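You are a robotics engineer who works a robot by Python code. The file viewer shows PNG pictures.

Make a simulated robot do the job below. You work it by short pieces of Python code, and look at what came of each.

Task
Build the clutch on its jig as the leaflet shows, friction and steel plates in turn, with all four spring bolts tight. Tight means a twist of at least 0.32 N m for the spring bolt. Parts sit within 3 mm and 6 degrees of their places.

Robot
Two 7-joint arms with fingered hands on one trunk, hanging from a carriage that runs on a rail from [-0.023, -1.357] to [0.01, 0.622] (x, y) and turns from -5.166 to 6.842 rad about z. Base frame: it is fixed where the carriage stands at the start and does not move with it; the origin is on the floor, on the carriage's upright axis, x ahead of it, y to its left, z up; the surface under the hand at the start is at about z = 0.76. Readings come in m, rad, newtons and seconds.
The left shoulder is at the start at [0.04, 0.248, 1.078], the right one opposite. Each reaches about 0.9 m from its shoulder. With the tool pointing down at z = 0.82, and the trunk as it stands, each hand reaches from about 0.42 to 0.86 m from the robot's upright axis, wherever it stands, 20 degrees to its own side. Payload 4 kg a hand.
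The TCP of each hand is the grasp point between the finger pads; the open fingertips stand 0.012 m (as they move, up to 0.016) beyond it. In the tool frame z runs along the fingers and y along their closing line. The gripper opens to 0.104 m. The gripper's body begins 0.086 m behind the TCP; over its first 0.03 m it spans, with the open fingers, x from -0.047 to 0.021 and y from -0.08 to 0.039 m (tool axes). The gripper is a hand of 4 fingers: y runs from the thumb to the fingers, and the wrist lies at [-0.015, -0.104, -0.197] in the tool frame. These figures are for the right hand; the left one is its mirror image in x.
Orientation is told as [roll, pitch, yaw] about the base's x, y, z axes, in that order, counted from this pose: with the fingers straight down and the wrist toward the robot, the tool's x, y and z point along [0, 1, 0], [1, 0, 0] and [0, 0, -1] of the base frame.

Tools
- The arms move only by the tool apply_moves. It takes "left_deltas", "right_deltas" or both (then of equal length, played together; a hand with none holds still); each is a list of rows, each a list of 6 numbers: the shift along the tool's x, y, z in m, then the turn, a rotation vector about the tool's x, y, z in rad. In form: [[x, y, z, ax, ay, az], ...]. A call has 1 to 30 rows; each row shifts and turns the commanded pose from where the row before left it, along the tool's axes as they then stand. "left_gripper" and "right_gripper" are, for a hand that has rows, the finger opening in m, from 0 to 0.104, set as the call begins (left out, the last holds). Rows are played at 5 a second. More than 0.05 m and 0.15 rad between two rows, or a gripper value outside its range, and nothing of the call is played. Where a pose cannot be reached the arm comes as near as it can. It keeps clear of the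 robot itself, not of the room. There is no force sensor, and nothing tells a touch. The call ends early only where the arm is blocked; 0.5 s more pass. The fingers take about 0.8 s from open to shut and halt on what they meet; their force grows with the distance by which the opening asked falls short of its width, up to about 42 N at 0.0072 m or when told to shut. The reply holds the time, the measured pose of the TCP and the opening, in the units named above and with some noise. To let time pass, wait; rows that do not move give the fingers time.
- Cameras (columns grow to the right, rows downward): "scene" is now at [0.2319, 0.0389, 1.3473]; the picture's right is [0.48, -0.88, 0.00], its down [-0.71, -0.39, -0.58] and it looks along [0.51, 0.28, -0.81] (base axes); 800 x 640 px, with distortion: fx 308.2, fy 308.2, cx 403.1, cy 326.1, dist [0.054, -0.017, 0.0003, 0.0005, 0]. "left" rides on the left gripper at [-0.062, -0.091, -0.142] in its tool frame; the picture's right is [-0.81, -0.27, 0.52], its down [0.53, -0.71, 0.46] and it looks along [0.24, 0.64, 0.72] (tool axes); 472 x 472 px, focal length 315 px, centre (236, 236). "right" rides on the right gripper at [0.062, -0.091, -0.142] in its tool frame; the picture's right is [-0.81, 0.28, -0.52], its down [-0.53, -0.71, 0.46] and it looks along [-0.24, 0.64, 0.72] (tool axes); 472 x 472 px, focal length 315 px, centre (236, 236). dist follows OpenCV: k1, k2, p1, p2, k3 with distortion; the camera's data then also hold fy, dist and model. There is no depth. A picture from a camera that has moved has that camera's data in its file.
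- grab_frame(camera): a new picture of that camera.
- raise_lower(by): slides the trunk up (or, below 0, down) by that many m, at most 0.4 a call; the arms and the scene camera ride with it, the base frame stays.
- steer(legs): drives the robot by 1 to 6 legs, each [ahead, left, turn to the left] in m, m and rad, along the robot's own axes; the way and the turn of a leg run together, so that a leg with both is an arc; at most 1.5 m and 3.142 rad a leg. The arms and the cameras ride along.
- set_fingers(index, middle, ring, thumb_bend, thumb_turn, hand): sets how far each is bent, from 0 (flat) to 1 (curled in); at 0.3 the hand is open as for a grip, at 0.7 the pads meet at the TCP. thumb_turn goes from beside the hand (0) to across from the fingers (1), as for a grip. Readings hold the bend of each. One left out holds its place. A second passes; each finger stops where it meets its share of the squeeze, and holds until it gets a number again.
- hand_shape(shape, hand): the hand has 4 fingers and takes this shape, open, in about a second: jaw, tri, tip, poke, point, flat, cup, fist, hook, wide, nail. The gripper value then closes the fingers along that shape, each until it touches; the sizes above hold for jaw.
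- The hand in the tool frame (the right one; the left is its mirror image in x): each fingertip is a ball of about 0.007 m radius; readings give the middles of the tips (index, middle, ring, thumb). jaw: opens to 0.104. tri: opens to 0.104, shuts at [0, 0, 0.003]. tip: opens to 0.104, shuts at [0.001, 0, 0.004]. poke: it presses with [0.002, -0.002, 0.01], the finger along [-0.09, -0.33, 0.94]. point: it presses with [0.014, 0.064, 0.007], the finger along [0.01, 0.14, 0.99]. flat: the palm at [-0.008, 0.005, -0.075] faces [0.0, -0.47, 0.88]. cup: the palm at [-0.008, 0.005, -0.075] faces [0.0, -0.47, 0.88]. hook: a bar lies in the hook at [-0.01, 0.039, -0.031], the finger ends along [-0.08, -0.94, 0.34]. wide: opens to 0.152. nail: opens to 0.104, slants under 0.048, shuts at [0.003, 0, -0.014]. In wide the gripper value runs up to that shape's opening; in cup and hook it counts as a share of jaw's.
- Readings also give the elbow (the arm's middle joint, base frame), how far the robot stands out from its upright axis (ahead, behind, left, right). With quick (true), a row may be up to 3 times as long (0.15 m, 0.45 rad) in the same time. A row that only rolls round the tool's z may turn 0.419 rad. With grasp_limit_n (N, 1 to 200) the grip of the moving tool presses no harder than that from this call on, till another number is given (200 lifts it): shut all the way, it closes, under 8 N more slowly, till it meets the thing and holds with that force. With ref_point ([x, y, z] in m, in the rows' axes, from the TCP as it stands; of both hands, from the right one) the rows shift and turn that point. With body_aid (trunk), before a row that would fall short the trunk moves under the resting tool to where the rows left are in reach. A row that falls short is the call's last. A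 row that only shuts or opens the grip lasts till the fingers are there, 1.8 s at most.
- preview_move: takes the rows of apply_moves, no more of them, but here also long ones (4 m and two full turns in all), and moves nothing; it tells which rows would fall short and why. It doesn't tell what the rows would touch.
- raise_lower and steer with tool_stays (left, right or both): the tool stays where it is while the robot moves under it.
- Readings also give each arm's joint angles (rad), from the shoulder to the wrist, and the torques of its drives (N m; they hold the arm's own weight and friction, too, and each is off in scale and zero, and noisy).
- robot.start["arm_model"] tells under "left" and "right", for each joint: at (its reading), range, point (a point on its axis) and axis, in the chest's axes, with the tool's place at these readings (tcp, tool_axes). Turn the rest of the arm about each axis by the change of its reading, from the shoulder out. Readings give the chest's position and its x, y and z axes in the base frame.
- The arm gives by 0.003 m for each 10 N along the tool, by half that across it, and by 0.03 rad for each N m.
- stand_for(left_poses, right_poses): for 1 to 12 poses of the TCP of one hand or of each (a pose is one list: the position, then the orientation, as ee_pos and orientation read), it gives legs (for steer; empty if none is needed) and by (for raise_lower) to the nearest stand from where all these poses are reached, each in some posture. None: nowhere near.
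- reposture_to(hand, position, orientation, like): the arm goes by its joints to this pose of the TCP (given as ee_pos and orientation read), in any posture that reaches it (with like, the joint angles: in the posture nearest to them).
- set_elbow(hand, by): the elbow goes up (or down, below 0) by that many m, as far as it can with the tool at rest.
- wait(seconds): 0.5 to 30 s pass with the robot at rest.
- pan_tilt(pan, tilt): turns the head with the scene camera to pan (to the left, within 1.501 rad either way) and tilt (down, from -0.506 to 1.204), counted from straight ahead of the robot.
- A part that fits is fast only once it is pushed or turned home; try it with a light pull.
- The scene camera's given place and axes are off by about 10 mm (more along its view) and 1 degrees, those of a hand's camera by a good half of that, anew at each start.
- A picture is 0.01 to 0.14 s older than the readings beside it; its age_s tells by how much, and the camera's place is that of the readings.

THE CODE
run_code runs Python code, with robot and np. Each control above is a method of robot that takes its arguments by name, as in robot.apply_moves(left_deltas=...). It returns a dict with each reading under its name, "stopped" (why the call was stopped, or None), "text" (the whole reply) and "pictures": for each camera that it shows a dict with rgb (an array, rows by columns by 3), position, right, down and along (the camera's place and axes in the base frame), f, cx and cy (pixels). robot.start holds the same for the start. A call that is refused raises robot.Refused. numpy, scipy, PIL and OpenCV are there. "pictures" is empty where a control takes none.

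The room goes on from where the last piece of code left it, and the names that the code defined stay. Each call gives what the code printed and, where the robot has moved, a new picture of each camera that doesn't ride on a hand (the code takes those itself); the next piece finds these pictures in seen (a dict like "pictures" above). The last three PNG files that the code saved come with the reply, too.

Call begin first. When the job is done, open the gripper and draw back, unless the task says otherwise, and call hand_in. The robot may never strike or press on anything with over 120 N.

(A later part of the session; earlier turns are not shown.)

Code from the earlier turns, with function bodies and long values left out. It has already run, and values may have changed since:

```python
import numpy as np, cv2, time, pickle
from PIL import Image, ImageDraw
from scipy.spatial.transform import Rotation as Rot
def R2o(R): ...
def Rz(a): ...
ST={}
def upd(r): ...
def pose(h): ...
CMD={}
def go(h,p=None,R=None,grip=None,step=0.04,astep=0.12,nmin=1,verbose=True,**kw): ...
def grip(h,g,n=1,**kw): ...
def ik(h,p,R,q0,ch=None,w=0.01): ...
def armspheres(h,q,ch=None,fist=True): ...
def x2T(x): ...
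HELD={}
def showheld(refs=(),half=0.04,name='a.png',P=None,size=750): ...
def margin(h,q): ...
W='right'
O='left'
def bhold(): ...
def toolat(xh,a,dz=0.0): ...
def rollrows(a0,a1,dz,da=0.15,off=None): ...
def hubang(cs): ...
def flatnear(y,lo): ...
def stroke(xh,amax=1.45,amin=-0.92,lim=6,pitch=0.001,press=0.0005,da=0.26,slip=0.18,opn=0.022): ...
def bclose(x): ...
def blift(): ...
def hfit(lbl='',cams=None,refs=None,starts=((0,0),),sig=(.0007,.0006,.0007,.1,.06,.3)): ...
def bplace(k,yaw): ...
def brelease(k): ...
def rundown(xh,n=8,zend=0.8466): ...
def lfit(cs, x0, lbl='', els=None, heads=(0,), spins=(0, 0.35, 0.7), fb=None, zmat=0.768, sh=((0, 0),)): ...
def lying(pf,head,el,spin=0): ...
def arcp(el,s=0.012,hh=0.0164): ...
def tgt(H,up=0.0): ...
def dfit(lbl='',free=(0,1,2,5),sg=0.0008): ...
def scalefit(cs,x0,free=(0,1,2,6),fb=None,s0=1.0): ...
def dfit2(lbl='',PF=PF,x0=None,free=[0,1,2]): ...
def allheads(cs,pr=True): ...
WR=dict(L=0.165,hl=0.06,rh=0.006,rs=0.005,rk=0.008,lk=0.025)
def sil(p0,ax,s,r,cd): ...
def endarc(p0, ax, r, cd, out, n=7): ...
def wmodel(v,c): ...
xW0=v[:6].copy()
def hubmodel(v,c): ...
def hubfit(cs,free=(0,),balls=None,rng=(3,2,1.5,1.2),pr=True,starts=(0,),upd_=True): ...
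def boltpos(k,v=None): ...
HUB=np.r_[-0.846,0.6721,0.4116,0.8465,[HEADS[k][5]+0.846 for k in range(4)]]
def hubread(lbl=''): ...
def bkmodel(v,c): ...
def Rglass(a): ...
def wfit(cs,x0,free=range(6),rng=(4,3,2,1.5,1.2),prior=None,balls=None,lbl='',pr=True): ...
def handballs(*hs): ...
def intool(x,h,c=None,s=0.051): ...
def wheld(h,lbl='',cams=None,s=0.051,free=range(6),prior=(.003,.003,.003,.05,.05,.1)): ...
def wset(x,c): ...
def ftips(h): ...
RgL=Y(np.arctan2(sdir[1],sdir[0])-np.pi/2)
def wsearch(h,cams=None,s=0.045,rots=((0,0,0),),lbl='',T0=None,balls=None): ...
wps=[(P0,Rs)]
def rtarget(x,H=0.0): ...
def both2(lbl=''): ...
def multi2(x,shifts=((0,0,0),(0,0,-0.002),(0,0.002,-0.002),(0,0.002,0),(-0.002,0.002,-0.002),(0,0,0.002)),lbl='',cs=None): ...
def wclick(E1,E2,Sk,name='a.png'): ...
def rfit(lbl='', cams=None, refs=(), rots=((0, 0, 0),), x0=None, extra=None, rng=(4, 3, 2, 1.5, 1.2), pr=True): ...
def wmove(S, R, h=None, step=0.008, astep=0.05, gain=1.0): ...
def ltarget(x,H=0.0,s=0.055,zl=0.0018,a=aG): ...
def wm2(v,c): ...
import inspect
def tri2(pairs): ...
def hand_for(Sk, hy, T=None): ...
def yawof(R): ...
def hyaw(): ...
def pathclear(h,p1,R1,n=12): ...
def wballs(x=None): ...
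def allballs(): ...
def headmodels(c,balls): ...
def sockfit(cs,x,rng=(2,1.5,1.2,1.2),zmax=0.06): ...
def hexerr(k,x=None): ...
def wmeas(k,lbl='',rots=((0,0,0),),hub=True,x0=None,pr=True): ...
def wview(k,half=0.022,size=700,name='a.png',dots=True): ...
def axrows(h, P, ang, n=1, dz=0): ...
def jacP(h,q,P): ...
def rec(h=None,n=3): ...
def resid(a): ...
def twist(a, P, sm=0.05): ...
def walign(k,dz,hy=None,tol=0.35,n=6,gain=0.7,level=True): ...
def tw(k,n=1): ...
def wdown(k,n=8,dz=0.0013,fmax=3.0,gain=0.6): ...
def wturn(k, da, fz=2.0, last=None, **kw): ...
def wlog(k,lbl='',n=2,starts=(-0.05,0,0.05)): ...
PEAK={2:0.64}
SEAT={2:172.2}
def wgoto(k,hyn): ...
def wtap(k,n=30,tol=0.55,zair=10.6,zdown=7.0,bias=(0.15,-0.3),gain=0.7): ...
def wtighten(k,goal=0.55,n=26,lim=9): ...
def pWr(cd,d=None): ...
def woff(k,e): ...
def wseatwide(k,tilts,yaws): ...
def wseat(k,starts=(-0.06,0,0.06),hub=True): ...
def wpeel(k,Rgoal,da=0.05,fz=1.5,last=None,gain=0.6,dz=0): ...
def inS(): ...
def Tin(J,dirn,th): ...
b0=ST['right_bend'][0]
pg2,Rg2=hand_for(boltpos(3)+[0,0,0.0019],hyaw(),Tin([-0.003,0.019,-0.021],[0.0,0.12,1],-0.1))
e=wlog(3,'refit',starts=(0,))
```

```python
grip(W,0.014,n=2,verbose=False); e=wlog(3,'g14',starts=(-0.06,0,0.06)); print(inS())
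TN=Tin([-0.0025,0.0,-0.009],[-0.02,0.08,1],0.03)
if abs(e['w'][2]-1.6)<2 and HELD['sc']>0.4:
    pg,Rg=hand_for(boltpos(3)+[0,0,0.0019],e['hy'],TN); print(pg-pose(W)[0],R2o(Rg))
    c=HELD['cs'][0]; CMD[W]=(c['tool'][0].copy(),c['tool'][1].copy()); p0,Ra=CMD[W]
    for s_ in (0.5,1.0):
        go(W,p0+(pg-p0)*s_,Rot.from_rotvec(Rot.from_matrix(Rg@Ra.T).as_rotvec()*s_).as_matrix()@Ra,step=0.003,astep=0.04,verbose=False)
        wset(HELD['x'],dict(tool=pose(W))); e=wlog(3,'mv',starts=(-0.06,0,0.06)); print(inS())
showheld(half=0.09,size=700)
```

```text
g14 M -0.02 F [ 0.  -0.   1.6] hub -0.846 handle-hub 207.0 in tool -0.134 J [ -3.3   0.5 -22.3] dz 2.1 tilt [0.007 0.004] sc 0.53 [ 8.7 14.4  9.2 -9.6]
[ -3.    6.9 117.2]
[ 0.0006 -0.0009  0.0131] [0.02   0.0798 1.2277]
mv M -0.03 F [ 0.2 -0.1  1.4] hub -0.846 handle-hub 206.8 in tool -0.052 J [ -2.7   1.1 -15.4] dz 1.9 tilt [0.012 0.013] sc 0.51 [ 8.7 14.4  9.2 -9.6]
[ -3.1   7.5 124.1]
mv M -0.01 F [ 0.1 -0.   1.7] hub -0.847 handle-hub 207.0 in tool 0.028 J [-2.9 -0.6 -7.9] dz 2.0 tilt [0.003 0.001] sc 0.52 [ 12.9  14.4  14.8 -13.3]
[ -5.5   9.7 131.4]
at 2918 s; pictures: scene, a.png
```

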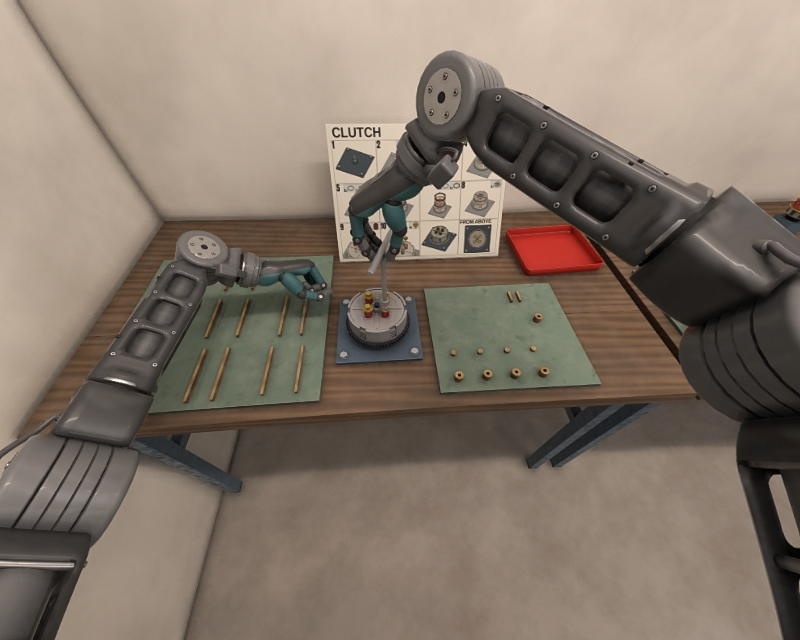

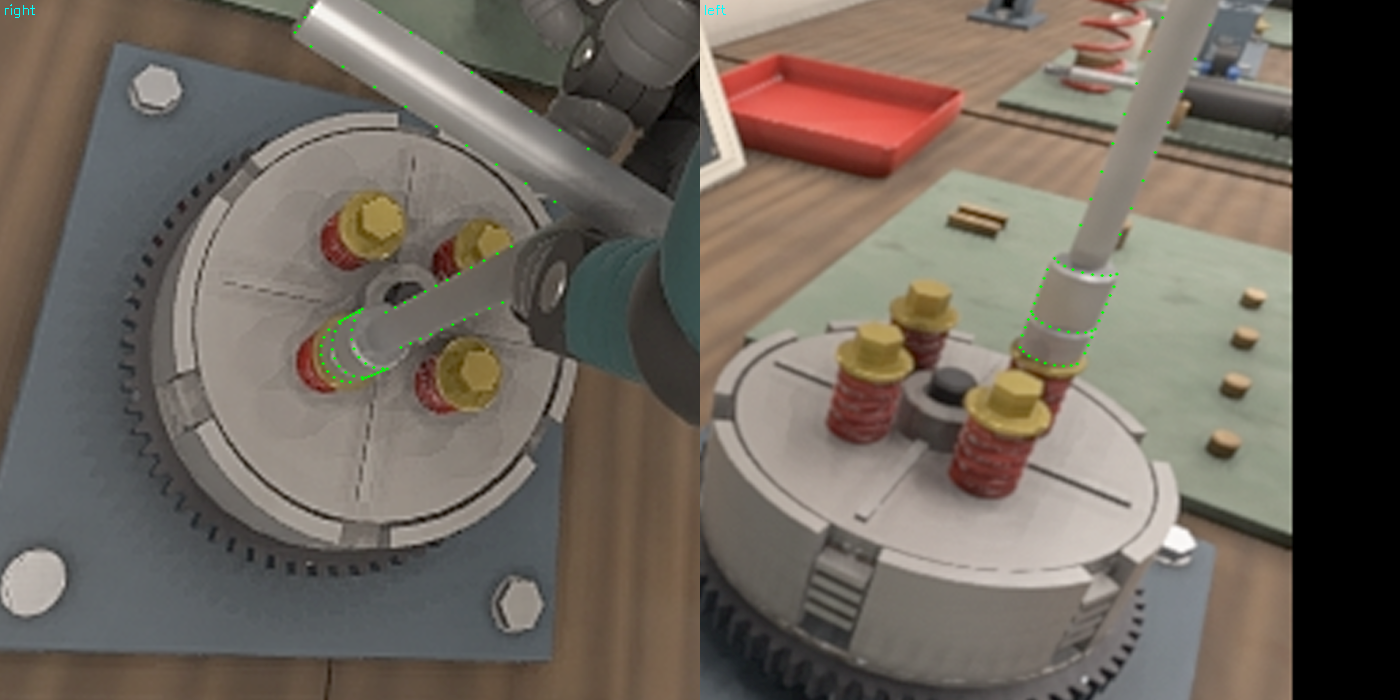

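```python
grip(W,0.0,n=3,grasp_limit_n=9,verbose=False); e=wlog(3,'closed',starts=(-0.06,0,0.06)); print(inS())
if HELD['sc']>0.4 and e['d'][2]<3.8: e=wtighten(3,n=17)
showheld(half=0.09,size=700)
```

```text
closed M -0.04 F [-0.1 -0.6  2.1] hub -0.855 handle-hub 209.2 in tool -0.001 J [-2.   1.7 -8.4] dz 1.9 tilt [0.002 0.017] sc 0.45 [ 7.   5.3  2.5 -7.4]
[ -5.4  10.  131. ]
t M -0.02 F [-0.1 -0.6  1.9] hub -0.854 handle-hub 205.3 in tool 0.065 J [-1.7  1.3 -8.2] dz 1.9 tilt [-0.002  0.013] sc 0.50 [ 6.8  5.3  2.5 -7.4]
t0 M 0.04 F [-0.8 -0.5  0.1] hub -0.854 handle-hub 204.9 in tool 0.003 J [-2.   1.4 -9.3] dz 1.9 tilt [0.004 0.005] sc 0.54 [ 6.8  5.   4.1 -7.4]
t1 M 0.08 F [-0.6 -0.5  1. ] hub -0.858 handle-hub 204.5 in tool -0.050 J [-1.5  1.4 -9. ] dz 2.0 tilt [-0.001  0.007] sc 0.51 [ 5.6  4.6  4.8 -6.7]
t2 M 0.10 F [-1.  -0.3  1.7] hub -0.857 handle-hub 203.2 in tool -0.096 J [-1.6  1.4 -8.8] dz 1.9 tilt [0.006 0.004] sc 0.50 [ 6.   5.2  6.  -6.7]
t3 M 0.13 F [-0.9 -0.4  2.1] hub -0.857 handle-hub 201.6 in tool -0.138 J [-1.6  1.2 -8.7] dz 1.9 tilt [0.001 0.002] sc 0.51 [ 6.   5.2  6.5 -6.7]
t4 M 0.17 F [-0.8 -1.   2.1] hub -0.858 handle-hub 199.6 in tool -0.173 J [-1.1  1.7 -9.2] dz 1.9 tilt [0.003 0.011] sc 0.49 [ 4.8  5.2  7.  -6. ]
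t5 M 0.22 F [-1.4  0.   0.2] hub -0.860 handle-hub 198.3 in tool -0.215 J [-2.2  1.6 -9.2] dz 2.1 tilt [ 0.003 -0.001] sc 0.51 [ 4.5  3.5  8.6 -6.5]
t6 M 0.23 F [-1.7  0.1 -0.4] hub -0.858 handle-hub 198.1 in tool -0.254 J [-2.2  1.3 -9.5] dz 2.1 tilt [ 0.003 -0.   ] sc 0.50 [ 4.5  3.5  9.1 -6.5]
t7 M 0.34 F [-2.2 -0.1 -0.8] hub -0.861 handle-hub 196.8 in tool -0.267 J [-2.   1.7 -9.9] dz 2.2 tilt [ 0.006 -0.003] sc 0.50 [ 3.4  3.5  9.1 -5. ]
t8 M 0.30 F [-2.3 -0.   1.7] hub -0.859 handle-hub 196.3 in tool -0.295 J [ -2.1   2.5 -10.3] dz 2.1 tilt [ 0.009 -0.001] sc 0.46 [ 3.4  3.5  9.  -5. ]
t9 M 0.34 F [-1.9 -0.4  0.1] hub -0.864 handle-hub 195.1 in tool -0.315 J [ -2.2   2.2 -10.4] dz 2.2 tilt [0.008 0.002] sc 0.49 [ 3.4  3.5 10.  -5. ]
t10 M 0.37 F [-1.5 -0.1  1.8] hub -0.860 handle-hub 193.0 in tool -0.321 J [ -2.1   2.1 -10.6] dz 2.1 tilt [ 0.003 -0.   ] sc 0.49 [ 3.4  3.5 11.3 -5. ]
t11 M 0.38 F [-2.2 -0.6  3.3] hub -0.860 handle-hub 193.3 in tool -0.359 J [ -2.2   2.6 -10.4] dz 2.1 tilt [0.005 0.006] sc 0.52 [ 3.4  3.5 11.3 -5. ]
t12 M 0.38 F [-1.9 -0.3  2.2] hub -0.863 handle-hub 192.2 in tool -0.384 J [ -2.3   2.3 -10.9] dz 2.1 tilt [0.005 0.005] sc 0.52 [ 2.   3.2 11.3 -4.7]
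t13 M 0.46 F [-1.9  0.2  0.1] hub -0.862 handle-hub 190.5 in tool -0.394 J [ -2.2   2.2 -11.5] dz 2.1 tilt [0.005 0.006] sc 0.49 [ 2.   3.2 11.3 -4.7]
t14 M 0.47 F [-1.8 -0.1  2.1] hub -0.863 handle-hub 189.8 in tool -0.403 J [ -2.3   2.4 -11.5] dz 2.0 tilt [0.007 0.005] sc 0.49 [ 2.   3.2 11.3 -4.7]
t15 M 0.50 F [-1.3  0.1  0.3] hub -0.865 handle-hub 189.2 in tool -0.410 J [ -2.4   2.4 -11.4] dz 2.0 tilt [-0.     0.004] sc 0.52 [ 2.   3.2 11.7 -4.7]
t16 M 0.49 F [-1.6 -0.7 -0.3] hub -0.865 handle-hub 188.4 in tool -0.426 J [ -1.7   3.  -11.8] dz 2.2 tilt [-0.     0.002] sc 0.52 [ 2.6  2.3 12.4 -4.7]
at 2939 s; pictures: scene, a.png
```

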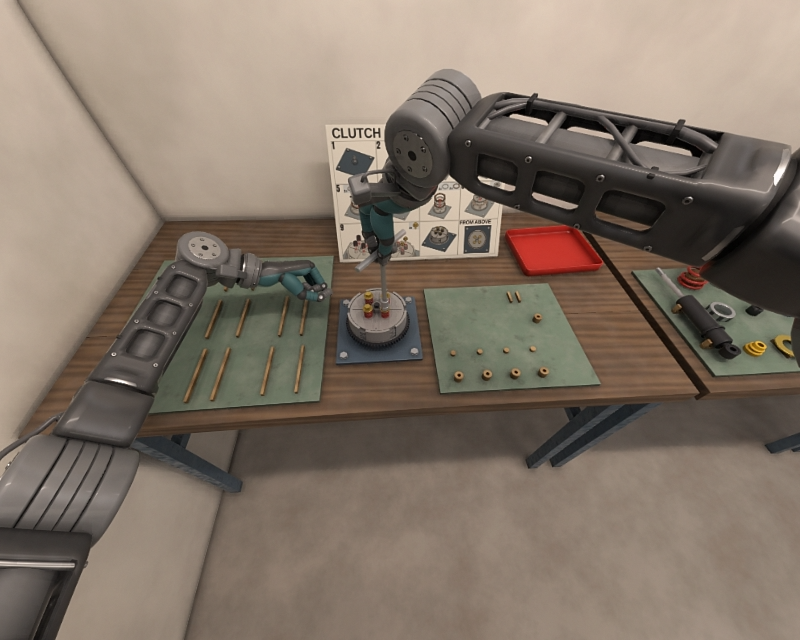

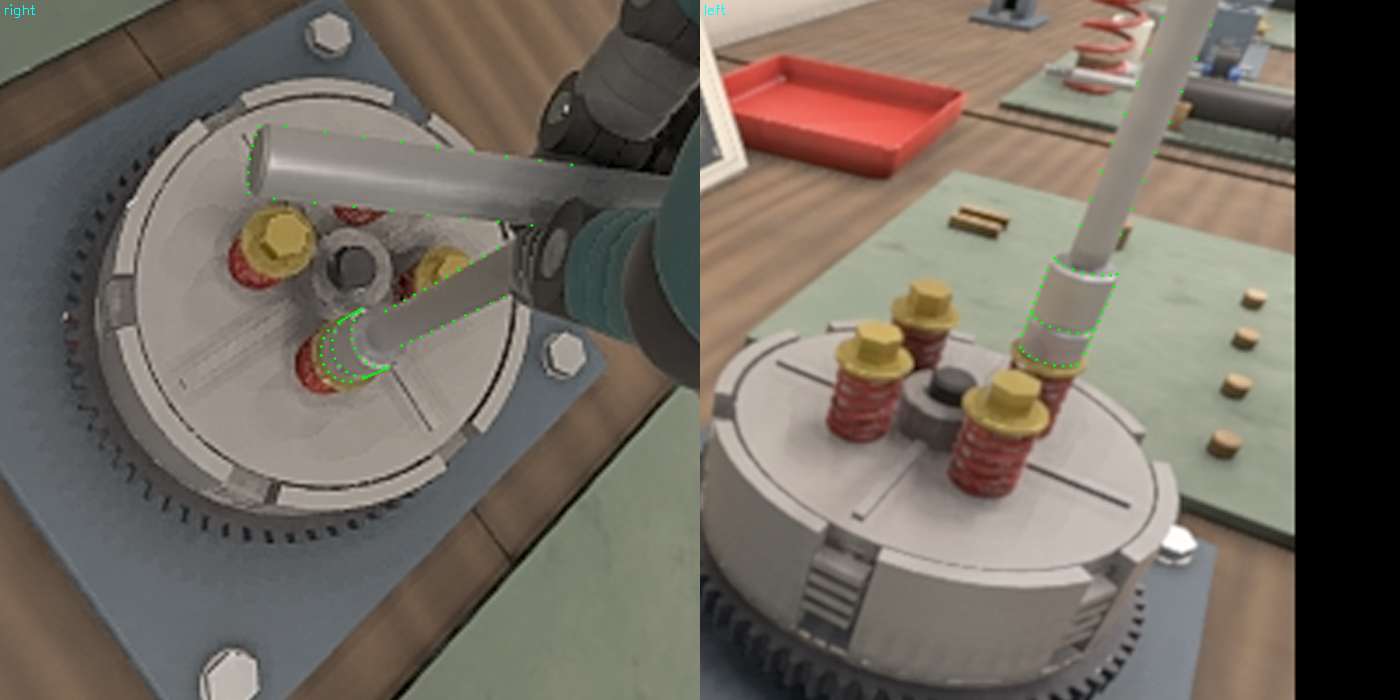

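```python
for i in range(3):
    if e['M']>0.54: break
    wturn(3,-0.025,last=e); e=wlog(3,'t',starts=(-0.03,0.01,0.04))
a=rec(n=4); w=twist(a,boltpos(3)+[0,0,0.005])[0]; print('averaged',np.round(w,2)); PEAK[3]=w[5]; SEAT[3]=np.degrees(e['hy']-e['hub'])
print(woff(3,e)); print(ftips(W)); v,cc=hubfit(HELD['cs'],free=range(8),balls=allballs(),upd_=False); print(np.degrees(HUB[4:])); showheld(half=0.09,size=700)
```

```text
t M 0.49 F [-1.6 -0.7 -0.2] hub -0.865 handle-hub 187.7 in tool -0.436 J [ -1.9   3.  -11.8] dz 2.2 tilt [0.002 0.002] sc 0.50 [ 2.6  2.3 12.4 -4.7]
t M 0.53 F [-0.8 -1.3  2. ] hub -0.863 handle-hub 186.2 in tool -0.437 J [ -1.4   3.6 -11.4] dz 2.0 tilt [-0.002  0.008] sc 0.48 [ 2.6  2.3 12.4 -4.7]
t M 0.61 F [-1.7 -1.   4.8] hub -0.868 handle-hub 185.0 in tool -0.437 J [ -1.6   3.  -11.6] dz 2.0 tilt [-0.003  0.002] sc 0.49 [ 3.6  2.3 14.  -4.7]
averaged [-1.76 -0.91  4.33  0.01  0.01  0.5 ]
u0 M 0.29 F [-1.9 -1.2  2.5] hub -0.862 handle-hub 185.7 in tool -0.413 J [ -1.1   4.1 -11.9] dz 2.0 tilt [0.002 0.009] sc 0.52 [ 3.2  4.2 13.8 -3.4]
u1 M 0.11 F [-1.7 -0.5  2.7] hub -0.861 handle-hub 185.7 in tool -0.368 J [ -1.1   4.2 -11.9] dz 2.1 tilt [-0.001  0.009] sc 0.51 [ 4.   4.1 12.4 -2.6]
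g9 M 0.15 F [-1.4 -0.2  1.1] hub -0.860 handle-hub 186.0 in tool -0.376 J [ -1.5   4.4 -12.3] dz 2.0 tilt [-0.     0.012] sc 0.50 [ 4.   3.4 12.4 -3.8]
v0 M 0.10 F [-1.8  0.6  1.9] hub -0.858 handle-hub 186.5 in tool -0.337 J [ -2.    4.8 -12.6] dz 2.1 tilt [0.009 0.004] sc 0.53 [ 4.   3.5 13.  -3. ]
v1 M 0.02 F [-1.   0.3 -0.1] hub -0.856 handle-hub 186.4 in tool -0.288 J [ -1.8   5.2 -12.2] dz 2.0 tilt [0.01  0.002] sc 0.51 [ 3.8  3.5 11.6 -4. ]
v2 M 0.04 F [-1.   0.4 -0.4] hub -0.854 handle-hub 187.6 in tool -0.263 J [ -1.6   4.8 -12. ] dz 2.2 tilt [ 0.003 -0.014] sc 0.51 [ 4.9  3.5 11.7 -3.4]
v3 M 0.04 F [-0.7  0.2  1.4] hub -0.853 handle-hub 187.2 in tool -0.207 J [ -2.2   5.1 -12.1] dz 2.0 tilt [ 0.01  -0.008] sc 0.52 [ 4.9  3.5  9.8 -3.4]
v4 M 0.02 F [-0.6  0.1  3.8] hub -0.852 handle-hub 187.3 in tool -0.163 J [ -2.2   5.1 -12.7] dz 2.0 tilt [ 0.006 -0.008] sc 0.51 [ 4.5  3.5  8.6 -3.4]
v5 M -0.02 F [-0.3 -0.3  2.8] hub -0.853 handle-hub 189.1 in tool -0.143 J [ -1.3   4.8 -12.9] dz 2.0 tilt [-0.008  0.002] sc 0.56 [ 5.7  3.5  8.1 -3.3]
lift d [0.11 0.35 4.85] (all [0.1 0.4 4.9]) tilt [-0.019  0.007] hex -1.6 hub -0.854 sc 0.53 0.61 J [ -1.3   4.7 -12.3] S [ -6.6  16.7 126.8] hy -0.119 F [-0.5 -0.3 -2.1]
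lift d [0.22 0.63 8.31] (all [0.2 0.7 8.3]) tilt [-0.015  0.013] hex -1.5 hub -0.852 sc 0.51 0.61 J [ -1.3   4.8 -12.3] S [ -6.8  15.9 126.8] hy -0.121 F [-0.6 -0.6 -1.8]
lift d [ 1.77  6.85 11.65] (all [ 2.2  5.7 10.9]) tilt [-0.029 -0.021] hex 0.7 hub -0.851 sc 0.29 0.32 J [ -1.    5.  -11.6] S [ -4.4  20.4 127.2] hy -0.160 F [-0.2 -0.2 -1.7]
re d [ 8.55  7.74 12.37] (all [ 8.5  7.8 12.4]) tilt [-0.08  -0.042] hex -1.4 hub -0.850 sc 0.50 0.62 J [ -1.1   3.7 -12.6] S [ -7.1  26.3 125.1] hy -0.124 F [-0.2 -0.2 -1.7]
lift d [10.37  8.38 18.2 ] (all [10.4  8.4 18.2]) tilt [-0.091 -0.051] hex -0.9 hub -0.850 sc 0.49 0.61 J [ -1.1   3.8 -12.5] S [ -7.1  28.3 124.9] hy -0.133 F [-0.8 -0.5 -1.2]
True
[[6.1, 5.7, 3.0], [-10.9, 3.5, 2.8], [-27.7, 5.9, 0.7], [0.7, -3.3, 2.2]]
hub -0.850 [0.6719 0.4111 0.8464] hex rel deg [31.8 19.5 56.2  7.4] sc 0.73
[30.7    21.7    56.5     9.3429]
at 2959 s; pictures: scene, a.png
```

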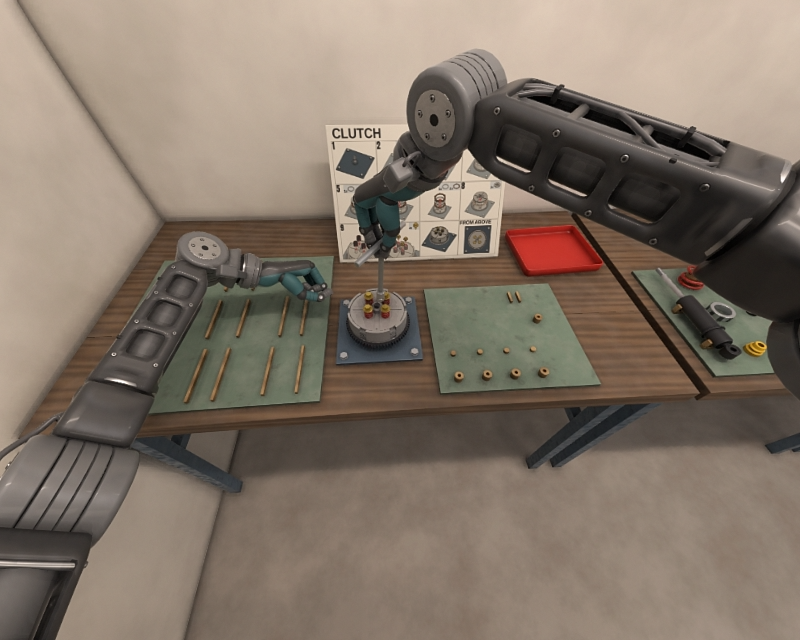

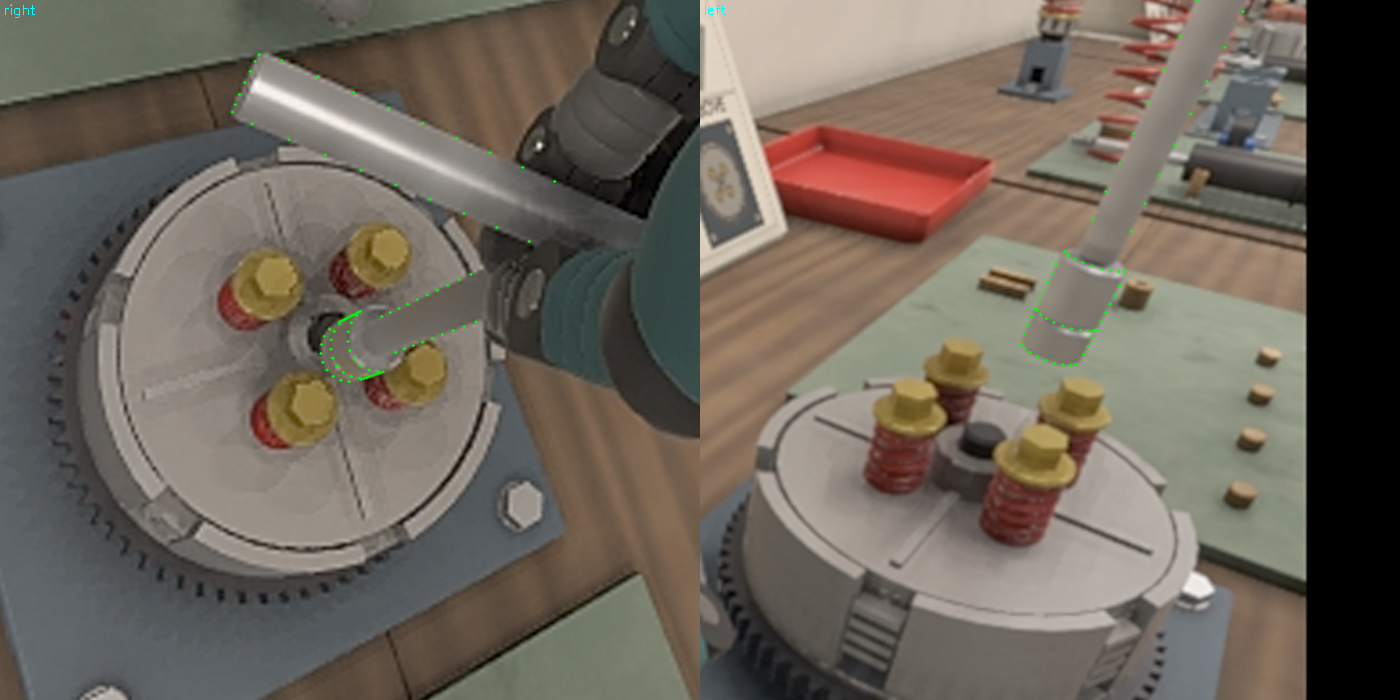

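```python
HUB[4:]=np.radians([30.8,21.5,56.5,9.0])
hy=HUB[0]+HUB[5]+np.pi; p,R=hand_for(boltpos(1)+[0,0,0.002],hy)
for da in (0,-0.4,-0.8):
    Q=Rz(da); Pb=boltpos(1); print(da,end=' '); pathclear(W,Pb+Q@(p-Pb),Q@R,n=4)
if wgoto(1,2.7): print(wtap(1,bias=(0.1,-0.1)))
wview(1)
```

```text
0 right ikerr 0.000 zmin 0.950 (end 0.950) clear 0.093 (end 0.093) margin 0.42
-0.4 right ikerr 0.000 zmin 0.950 (end 0.950) clear 0.097 (end 0.097) margin 0.50
-0.8 right ikerr 0.000 zmin 0.950 (end 0.950) clear 0.103 (end 0.103) margin 0.48
hy 2.667 [0.0436 0.1759 0.9608]
right ikerr 0.000 zmin 0.967 (end 0.972) clear 0.112 (end 0.112) margin 0.37
hover d [ 0.57  2.99 23.76] (all [ 0.5  3.  23.8]) tilt [ 0.003 -0.02 ] hex 0.9 hub -0.851 sc 0.50 0.63 J [ -2.    3.5 -12.8] S [ -6.2  30.  124.3] hy -0.144 F [-0.7 -0.3 -1.8]
hub -0.851 [0.6719 0.4111 0.8464] hex rel deg [31.4 22.3 54.5  7.3] sc 0.74
 0 d [ 0.6   2.95 23.76] tilt [ 0.002 -0.02 ] hex 0.9 hub -0.851 sc 0.51 Fz -0.0 
 1 d [-0.6   2.55 13.54] tilt [-0.001 -0.031] hex 0.9 hub -0.852 sc 0.47 Fz -0.4 
 2 d [-0.25  1.74 12.01] tilt [ 0.006 -0.016] hex 0.1 hub -0.854 sc 0.46 Fz 0.5 
 3 d [ 0.83 -0.26 11.3 ] tilt [ 0.001 -0.012] hex -0.0 hub -0.853 sc 0.47 Fz 0.6 
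 4 d [ 0.64 -0.61 10.43] tilt [-0.002 -0.01 ] hex -0.2 hub -0.851 sc 0.48 Fz 1.2 
 5 d [ 0.5   0.7  10.62] tilt [-0.    -0.011] hex -0.1 hub -0.854 sc 0.50 Fz 0.2 
 6 d [ 0.47  0.63 10.66] tilt [-0.    -0.011] hex -0.2 hub -0.852 sc 0.48 Fz -0.1 
 7 d [ 0.51 -0.81 10.89] tilt [-0.    -0.011] hex -0.2 hub -0.849 sc 0.51 Fz -0.4 
 8 d [ 0.82  0.64 10.59] tilt [-0.004 -0.013] hex -0.0 hub -0.849 sc 0.47 Fz 0.7 
 9 d [ 0.66 -0.7  10.39] tilt [-0.005 -0.013] hex 0.1 hub -0.851 sc 0.52 Fz -0.2 
10 d [-0.64 -0.27 10.95] tilt [-0.004 -0.015] hex 0.4 hub -0.852 sc 0.47 Fz 0.0 
11 d [-0.34  0.4  11.15] tilt [-0.006 -0.021] hex -0.0 hub -0.850 sc 0.48 Fz 0.2 
12 d [ 0.85  0.2  10.69] tilt [-0.009 -0.022] hex 0.1 hub -0.851 sc 0.48 Fz 0.3 
13 d [-0.52  0.25 10.81] tilt [-0.008 -0.023] hex 0.4 hub -0.851 sc 0.49 Fz -0.3 
14 d [ 1.38 -0.07 10.37] tilt [-0.01  -0.028] hex -0.2 hub -0.847 sc 0.50 Fz 0.4 
15 d [0.87 0.94 9.56] tilt [-0.015 -0.029] hex 0.1 hub -0.853 sc 0.48 Fz 0.6 
16 d [ 0.97  0.49 10.68] tilt [-0.002  0.002] hex 0.1 hub -0.852 sc 0.49 Fz -0.4 
17 d [ 1.5  -0.49 11.33] tilt [-0.006 -0.001] hex 0.3 hub -0.852 sc 0.49 Fz -0.1 
18 d [-0.37 -0.61 10.41] tilt [-0.006 -0.002] hex -0.0 hub -0.848 sc 0.51 Fz 0.6 
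19 d [-0.38  1.33 10.73] tilt [-0.008 -0.004] hex -0.1 hub -0.848 sc 0.48 Fz 0.5 
20 d [ 0.18 -0.49 10.78] tilt [-0.005 -0.004] hex -0.2 hub -0.847 sc 0.52 Fz 0.9 
21 d [ 0.05 -0.47  6.32] tilt [-0.008 -0.006] hex -0.1 hub -0.847 sc 0.52 Fz 0.8 <- down
True
at 2973 s; pictures: scene, a.png
```

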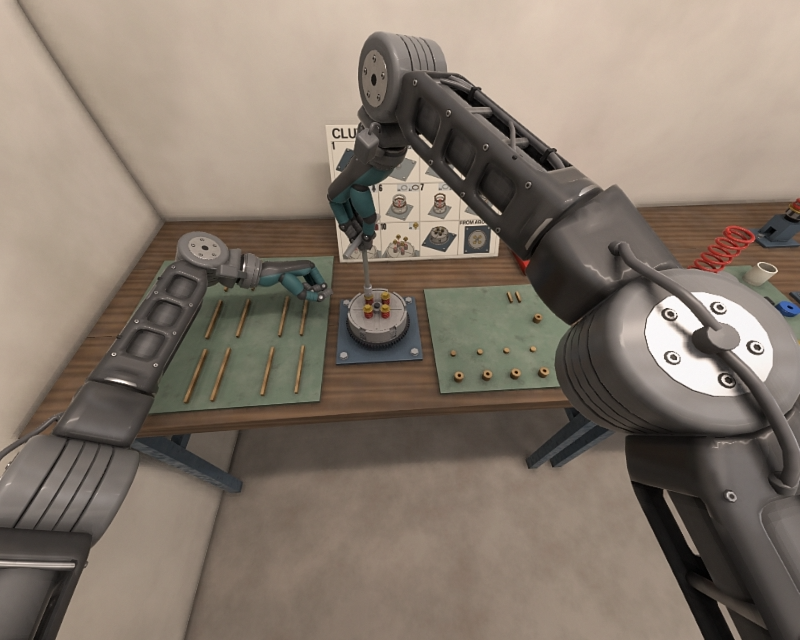

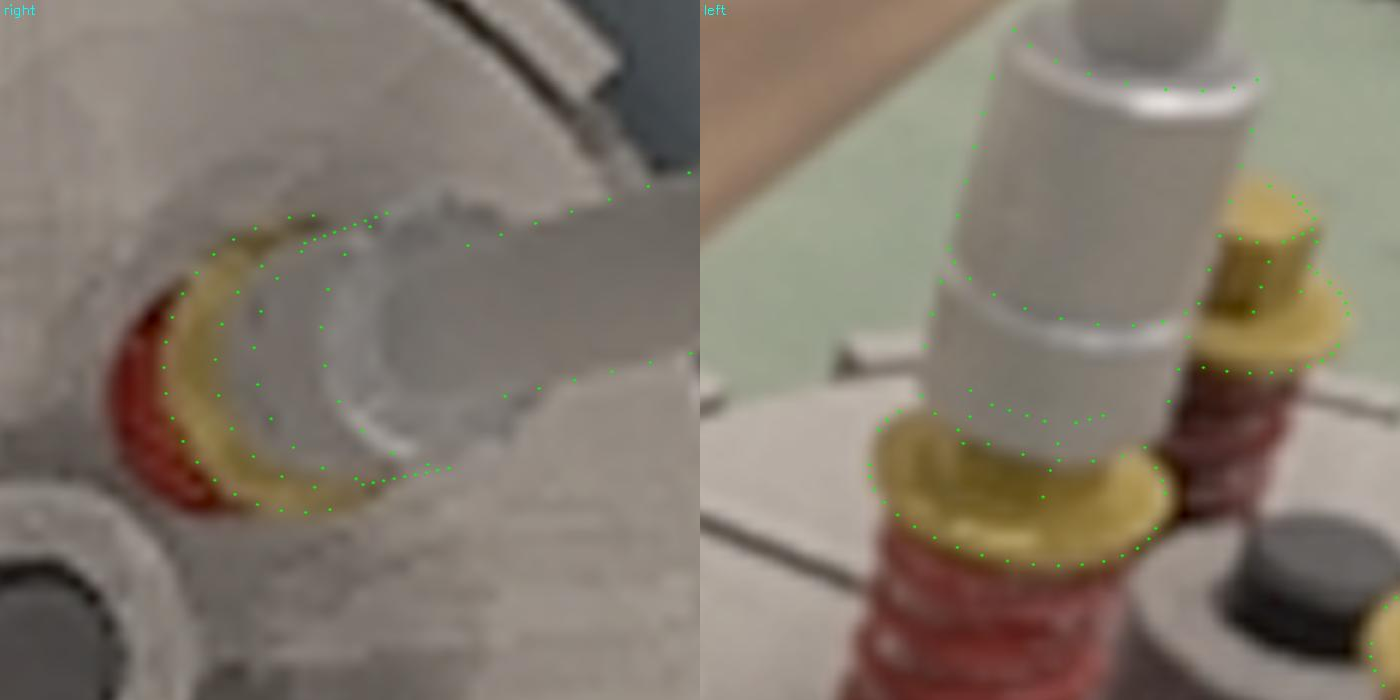

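```python
wdown(1,n=6,dz=0.0016,gain=0.0)
if HELD['d'][2]<2.8: e=wtighten(1,n=19)
showheld(half=0.09,size=700)
```

```text
dn0 d [ 0.06 -0.23  5.28] (all [ 0.1 -0.2  5.3]) tilt [-0.006 -0.013] hex -0.1 hub -0.850 sc 0.49 0.61 J [ -1.8   3.3 -12.6] S [ -4.2  37.4 122.9] hy -0.146 F [ 0.1 -0.3 -1.5]
      w [ 0.27 -0.27  0.48 -0.01 -0.   -0.04]
dn1 d [-0.06  0.15  3.08] (all [-0.1  0.2  3.1]) tilt [-0.008 -0.008] hex -0.2 hub -0.850 sc 0.48 0.59 J [ -1.9   3.2 -12.5] S [ -4.9  37.1 123. ] hy -0.142 F [-0.4 -0.3 -1.8]
      w [-0.01 -0.24  0.21 -0.   -0.    0.01]
dn2 d [ 0.06 -0.18  1.93] (all [ 0.1 -0.2  1.9]) tilt [-0.001 -0.005] hex -0.1 hub -0.849 sc 0.50 0.60 J [ -1.8   3.3 -12.8] S [ -4.3  36.2 123. ] hy -0.148 F [-0.3 -0.5 -0.1]
      w [-0.05 -0.38  1.89  0.    0.   -0.04]
t M -0.02 F [ 0.  -0.3  1.6] hub -0.849 handle-hub 201.4 in tool -0.148 J [ -1.8   3.3 -12.9] dz 1.9 tilt [-0.001 -0.005] sc 0.50 [ 3.7  3.5  5.9 -2.5]
t0 M 0.00 F [ 0.2 -0.2  1.5] hub -0.851 handle-hub 198.7 in tool -0.169 J [ -1.9   3.4 -12.5] dz 2.0 tilt [-0.007  0.002] sc 0.52 [ 3.7  3.5  5.9 -2.5]
t1 M 0.01 F [ 0.1 -0.1  1.5] hub -0.855 handle-hub 198.2 in tool -0.226 J [ -1.7   3.4 -12.5] dz 2.0 tilt [-0.004 -0.001] sc 0.46 [ 3.6  3.5  5.7 -3.8]
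t2 M 0.14 F [-0.1  0.1  2. ] hub -0.856 handle-hub 195.6 in tool -0.244 J [ -2.3   2.8 -12.9] dz 2.1 tilt [ 0.002 -0.004] sc 0.50 [ 3.   2.6  7.8 -3.8]
t3 M 0.22 F [ 0.  -0.  -1.1] hub -0.860 handle-hub 192.4 in tool -0.255 J [ -1.7   3.4 -13.3] dz 2.0 tilt [-0.001 -0.005] sc 0.48 [ 2.2  1.6  7.  -2.4]
t4 M 0.24 F [ 0.2 -0.2  0.5] hub -0.860 handle-hub 191.1 in tool -0.267 J [ -1.1   3.4 -13.4] dz 2.0 tilt [-0.013  0.001] sc 0.46 [ 0.6  1.6  7.  -2.4]
t5 M 0.31 F [-0.4  0.   1.6] hub -0.861 handle-hub 188.8 in tool -0.275 J [ -1.1   3.1 -13.7] dz 2.0 tilt [-0.005 -0.001] sc 0.49 [ 0.6  1.6  6.7 -2.4]
t6 M 0.26 F [-0.4 -0.5  2.3] hub -0.858 handle-hub 187.3 in tool -0.286 J [ -0.9   2.9 -13.9] dz 2.0 tilt [-0.004  0.004] sc 0.47 [ 0.6  1.6  6.7 -2.4]
t7 M 0.32 F [-0.6 -0.1  2.2] hub -0.861 handle-hub 187.0 in tool -0.321 J [ -1.    3.3 -13.5] dz 1.8 tilt [-0.002  0.001] sc 0.50 [ 0.6  1.   7.5 -2.4]
t8 M 0.31 F [-0.7 -0.3  1.7] hub -0.863 handle-hub 186.1 in tool -0.337 J [ -1.1   3.1 -14.2] dz 2.0 tilt [-0.003  0.006] sc 0.49 [ 1.6  1.6  8.1 -3.3]
t9 M 0.31 F [-0.4 -0.3  2.1] hub -0.863 handle-hub 186.1 in tool -0.376 J [ -1.4   3.5 -14. ] dz 2.0 tilt [-0.001  0.002] sc 0.50 [ 0.8  1.6  9.4 -3.3]
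t10 M 0.42 F [-0.5  0.1  1.2] hub -0.864 handle-hub 184.5 in tool -0.389 J [ -1.3   3.6 -14. ] dz 1.9 tilt [-0.006  0.003] sc 0.49 [ 0.8  0.9 10.  -3.3]
t11 M 0.34 F [-0.7 -0.2  2.3] hub -0.865 handle-hub 182.9 in tool -0.406 J [ -1.4   3.6 -13.9] dz 1.9 tilt [-0.005  0.009] sc 0.53 [ 1.6  2.  11.2 -2.7]
t12 M 0.46 F [-1.5  0.3  2.5] hub -0.866 handle-hub 183.2 in tool -0.448 J [ -1.9   4.1 -14.4] dz 1.9 tilt [0.003 0.007] sc 0.50 [ 1.6  2.  11.6 -1.6]
t13 M 0.48 F [-0.9  0.9  2.6] hub -0.864 handle-hub 182.3 in tool -0.456 J [ -1.9   4.1 -14.1] dz 2.0 tilt [ 0.001 -0.   ] sc 0.52 [ 1.6  2.  13.3 -1.6]
t14 M 0.56 F [-1.   1.5  2.2] hub -0.864 handle-hub 181.4 in tool -0.462 J [ -1.8   4.  -14.3] dz 2.1 tilt [ 0.004 -0.004] sc 0.49 [ 1.6  2.  13.3 -1.6]
at 2990 s; pictures: scene, a.png
```

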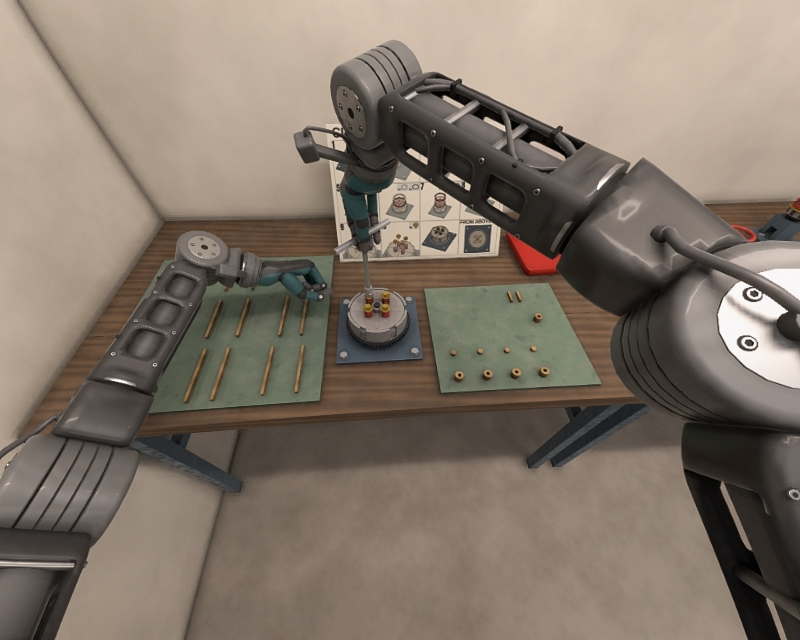

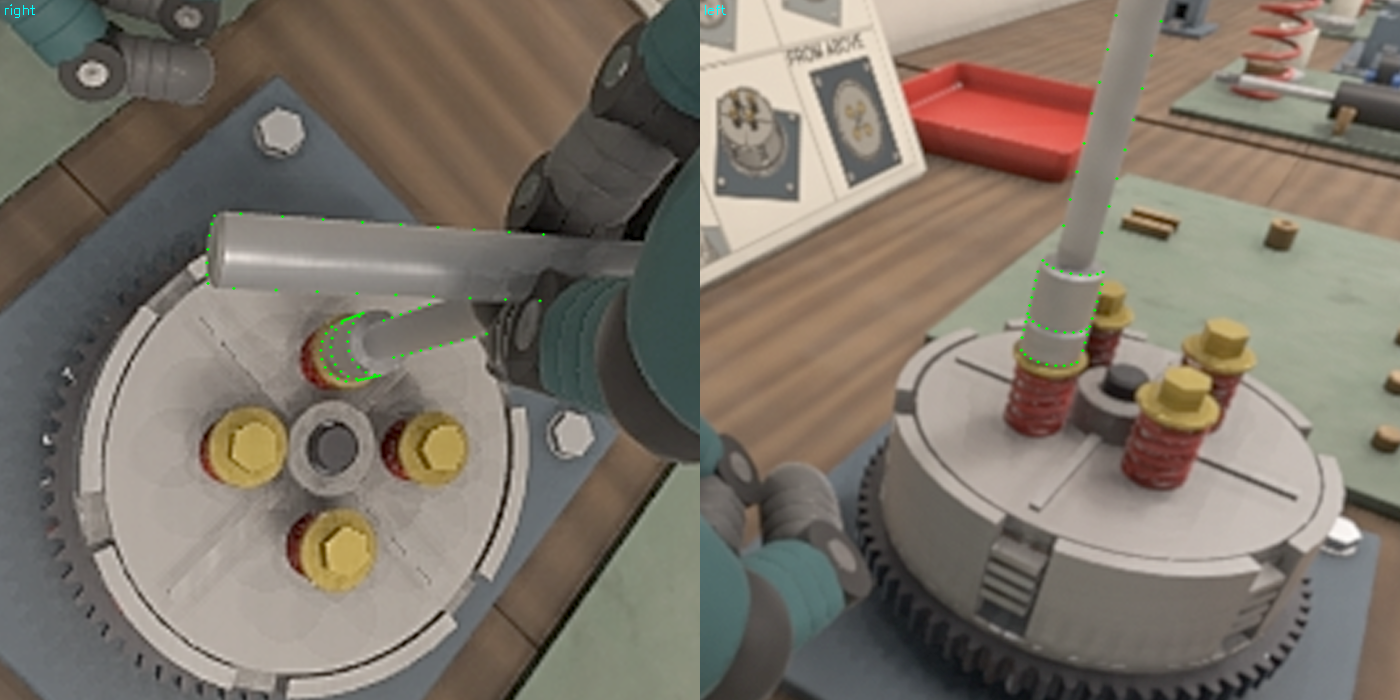

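```python
for i in range(4):
    if np.degrees(e['hy']-e['hub'])<178.3 or e['M']>0.68: break
    wturn(1,-0.025,last=e); e=wlog(1,'t',starts=(-0.03,0.01,0.04))
a=rec(n=4); w=twist(a,boltpos(1)+[0,0,0.005])[0]; print('averaged',np.round(w,2)); PEAK[1]=w[5]; SEAT[1]=np.degrees(e['hy']-e['hub']); HUB[5]=(e['hy']-e['hub']+np.radians(4.3))%(np.pi/3)
for i in range(3):
    wturn(1,0.05,last=e); e=wlog(1,'u%d'%i,starts=(-0.07,-0.04,-0.02,0.0))
    if e['M']<0.25: break
grip(W,0.0,n=2,grasp_limit_n=9,verbose=False); e=wlog(1,'g9',starts=(-0.06,-0.03,0,0.03))
for i in range(5):
    if e['M']<0.03: break
    wturn(1,0.05,last=e); e=wlog(1,'v%d'%i,starts=(-0.06,-0.03,0.0,0.03))
print(inS(),PEAK,SEAT); showheld(half=0.09,size=700)
```

```text
t M 0.55 F [-1.2  1.4  2.2] hub -0.862 handle-hub 180.2 in tool -0.470 J [ -1.9   3.9 -14.4] dz 1.9 tilt [ 0.003 -0.003] sc 0.53 [ 1.2  2.  13.3 -3.7]
t M 0.56 F [-1.3  0.9 -0.3] hub -0.859 handle-hub 178.7 in tool -0.468 J [ -1.1   4.1 -14.6] dz 2.0 tilt [0.002 0.   ] sc 0.55 [ 1.1  2.  13.3 -1.8]
t M 0.54 F [-1.6  1.  -0.4] hub -0.863 handle-hub 177.8 in tool -0.476 J [ -1.2   4.  -14.8] dz 2.0 tilt [0.003 0.001] sc 0.54 [ 1.8  2.1 14.7 -2.3]
averaged [-1.58  1.25 -0.55 -0.01 -0.01  0.51]
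u0 M 0.37 F [-1.4  1.4 -0.4] hub -0.858 handle-hub 177.9 in tool -0.440 J [ -1.6   4.7 -15.1] dz 2.0 tilt [ 0.005 -0.005] sc 0.52 [ 1.2  1.8 14.3 -1. ]
u1 M 0.25 F [-1.3  0.5  0.1] hub -0.857 handle-hub 178.0 in tool -0.402 J [ -1.1   4.9 -15.1] dz 1.9 tilt [ 0.008 -0.001] sc 0.54 [ 1.7  1.8 14.  -1. ]
g9 M 0.26 F [-1.6  1.   0. ] hub -0.856 handle-hub 178.1 in tool -0.403 J [ -1.6   5.5 -14.9] dz 1.9 tilt [ 0.008 -0.001] sc 0.50 [ 4.4  3.9 13.  -1.2]
v0 M 0.11 F [-1.4  0.9  2.2] hub -0.858 handle-hub 179.3 in tool -0.375 J [ -1.4   6.1 -14.7] dz 1.9 tilt [ 0.016 -0.002] sc 0.53 [ 4.4  3.9 13.  -1.2]
v1 M 0.03 F [-0.7  0.4  2.4] hub -0.856 handle-hub 179.0 in tool -0.325 J [ -1.5   6.  -15. ] dz 1.9 tilt [0.012 0.002] sc 0.50 [ 4.4  3.9 12.5 -1.2]
[ -3.6  36.1 121.4] {2: 0.64, 0: np.float64(0.5542105123688735), 3: np.float64(0.5044749131404712), 1: np.float64(0.5119408858753045)} {2: 172.2, 0: 206.5, 3: np.float64(185.0428714481935), 1: np.float64(177.79281980346357)}
at 3000 s; pictures: scene, a.png
```

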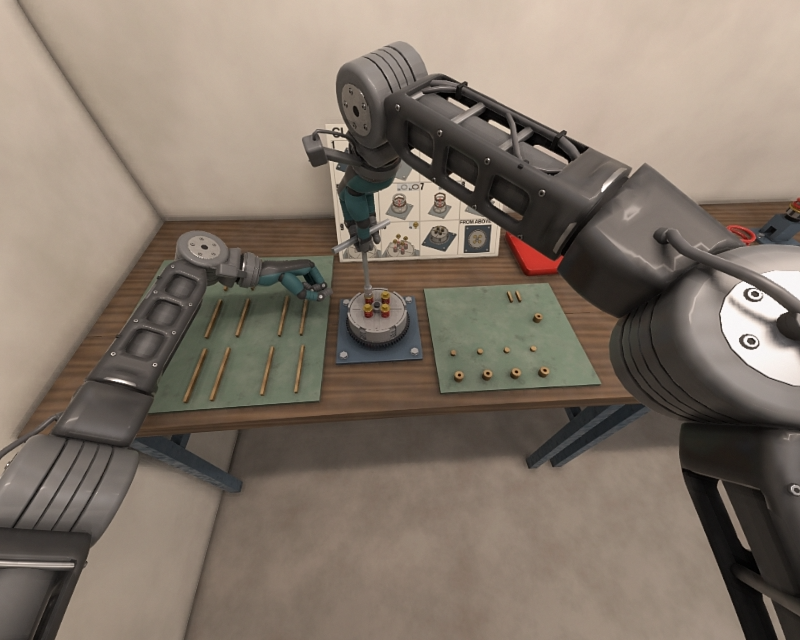

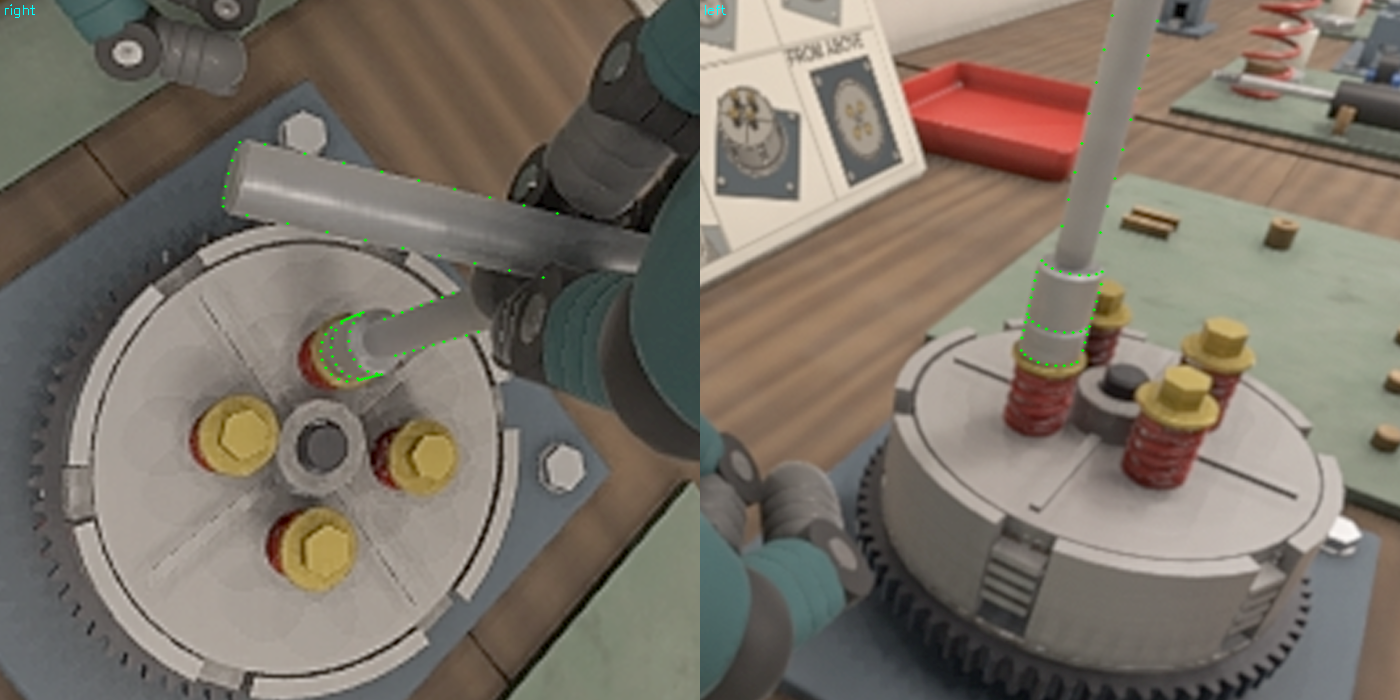

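```python
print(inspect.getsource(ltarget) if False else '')
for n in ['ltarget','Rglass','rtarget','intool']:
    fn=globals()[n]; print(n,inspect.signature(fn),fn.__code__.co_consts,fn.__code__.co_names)
print(np.round(Rglass(-1.8),3)); print(np.round(RgL,3)); print(xW0); print(np.round(x2T(xW0)[1],3)); print(wps if len(str(wps))<1500 else len(wps))
qg=np.array([0.752, 0.747, -0.663, 1.461, 2.351, -0.78, 0.307])
for k,hy in ((0,2.82),(2,3.27),(3,3.49),(1,3.32),(1,2.44)):
    a=hy-1.5*np.pi; R=Rglass(a); P=boltpos(k)+[0,0,0.002+WR['L']-0.055]
    q,er=ik(O,P,R,qg); X,r=armspheres(O,q,fist=False); near=np.hypot(X[:,0]-0.672,X[:,1]-0.411)<0.08+r
    print(k,'a %.2f'%a,'err %.3f'%er,np.round(q,2),'margin',margin(O,q).min(),'zmin over clutch %.3f'%(X[near,2]-r[near]).min(),'zmin %.3f'%(X[X[:,0]>0.42,2]-r[X[:,0]>0.42]).min())
    p,R=hand_for(boltpos(k)+[0,0,0.012],hy); q,er=ik(W,p,R,np.array(ST[W+'_joint angles'])); print('    right',R2o(R),'err %.3f'%er,margin(W,q).min())
```

```text
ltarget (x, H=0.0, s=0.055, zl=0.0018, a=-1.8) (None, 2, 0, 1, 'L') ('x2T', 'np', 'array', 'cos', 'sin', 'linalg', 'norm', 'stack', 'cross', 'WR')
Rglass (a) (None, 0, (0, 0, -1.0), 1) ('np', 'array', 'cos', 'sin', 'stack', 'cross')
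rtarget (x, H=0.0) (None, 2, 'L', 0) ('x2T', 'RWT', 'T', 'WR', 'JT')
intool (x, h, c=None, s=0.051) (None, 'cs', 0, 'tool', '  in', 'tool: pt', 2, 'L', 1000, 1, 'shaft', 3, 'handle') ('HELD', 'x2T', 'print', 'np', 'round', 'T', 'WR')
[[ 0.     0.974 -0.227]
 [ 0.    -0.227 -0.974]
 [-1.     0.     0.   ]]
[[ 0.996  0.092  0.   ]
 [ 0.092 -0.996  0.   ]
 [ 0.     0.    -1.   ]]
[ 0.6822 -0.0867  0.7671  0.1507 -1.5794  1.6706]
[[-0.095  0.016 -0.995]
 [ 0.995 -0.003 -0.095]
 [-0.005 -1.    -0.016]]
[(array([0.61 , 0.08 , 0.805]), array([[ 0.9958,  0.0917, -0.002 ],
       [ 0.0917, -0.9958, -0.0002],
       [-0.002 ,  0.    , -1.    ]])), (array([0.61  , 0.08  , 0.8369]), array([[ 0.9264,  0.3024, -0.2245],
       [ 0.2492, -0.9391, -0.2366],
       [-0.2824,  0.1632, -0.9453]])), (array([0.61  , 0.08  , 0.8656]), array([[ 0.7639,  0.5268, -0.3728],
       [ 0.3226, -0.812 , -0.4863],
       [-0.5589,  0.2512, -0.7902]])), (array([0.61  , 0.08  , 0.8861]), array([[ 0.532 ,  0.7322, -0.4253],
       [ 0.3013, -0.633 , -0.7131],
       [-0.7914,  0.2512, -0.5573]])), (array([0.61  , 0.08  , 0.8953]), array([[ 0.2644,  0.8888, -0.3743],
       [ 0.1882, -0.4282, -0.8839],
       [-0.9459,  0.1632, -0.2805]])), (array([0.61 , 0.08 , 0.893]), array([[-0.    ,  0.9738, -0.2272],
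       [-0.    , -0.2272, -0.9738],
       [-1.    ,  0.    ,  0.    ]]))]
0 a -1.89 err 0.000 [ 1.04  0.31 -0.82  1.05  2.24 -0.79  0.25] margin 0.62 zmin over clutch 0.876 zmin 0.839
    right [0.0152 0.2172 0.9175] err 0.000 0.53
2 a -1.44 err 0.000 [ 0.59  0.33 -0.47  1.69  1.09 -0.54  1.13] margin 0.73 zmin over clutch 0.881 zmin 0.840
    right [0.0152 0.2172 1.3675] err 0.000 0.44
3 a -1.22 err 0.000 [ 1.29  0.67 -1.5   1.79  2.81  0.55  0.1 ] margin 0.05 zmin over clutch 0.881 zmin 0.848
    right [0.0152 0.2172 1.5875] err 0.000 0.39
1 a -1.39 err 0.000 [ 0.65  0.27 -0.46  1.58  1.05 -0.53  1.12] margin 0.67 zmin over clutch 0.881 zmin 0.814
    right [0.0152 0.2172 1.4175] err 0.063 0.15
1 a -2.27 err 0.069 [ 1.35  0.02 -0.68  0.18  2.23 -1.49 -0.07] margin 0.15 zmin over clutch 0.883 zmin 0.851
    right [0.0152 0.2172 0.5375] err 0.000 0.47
at 3000 s; pictures: none, as the robot has not moved
```

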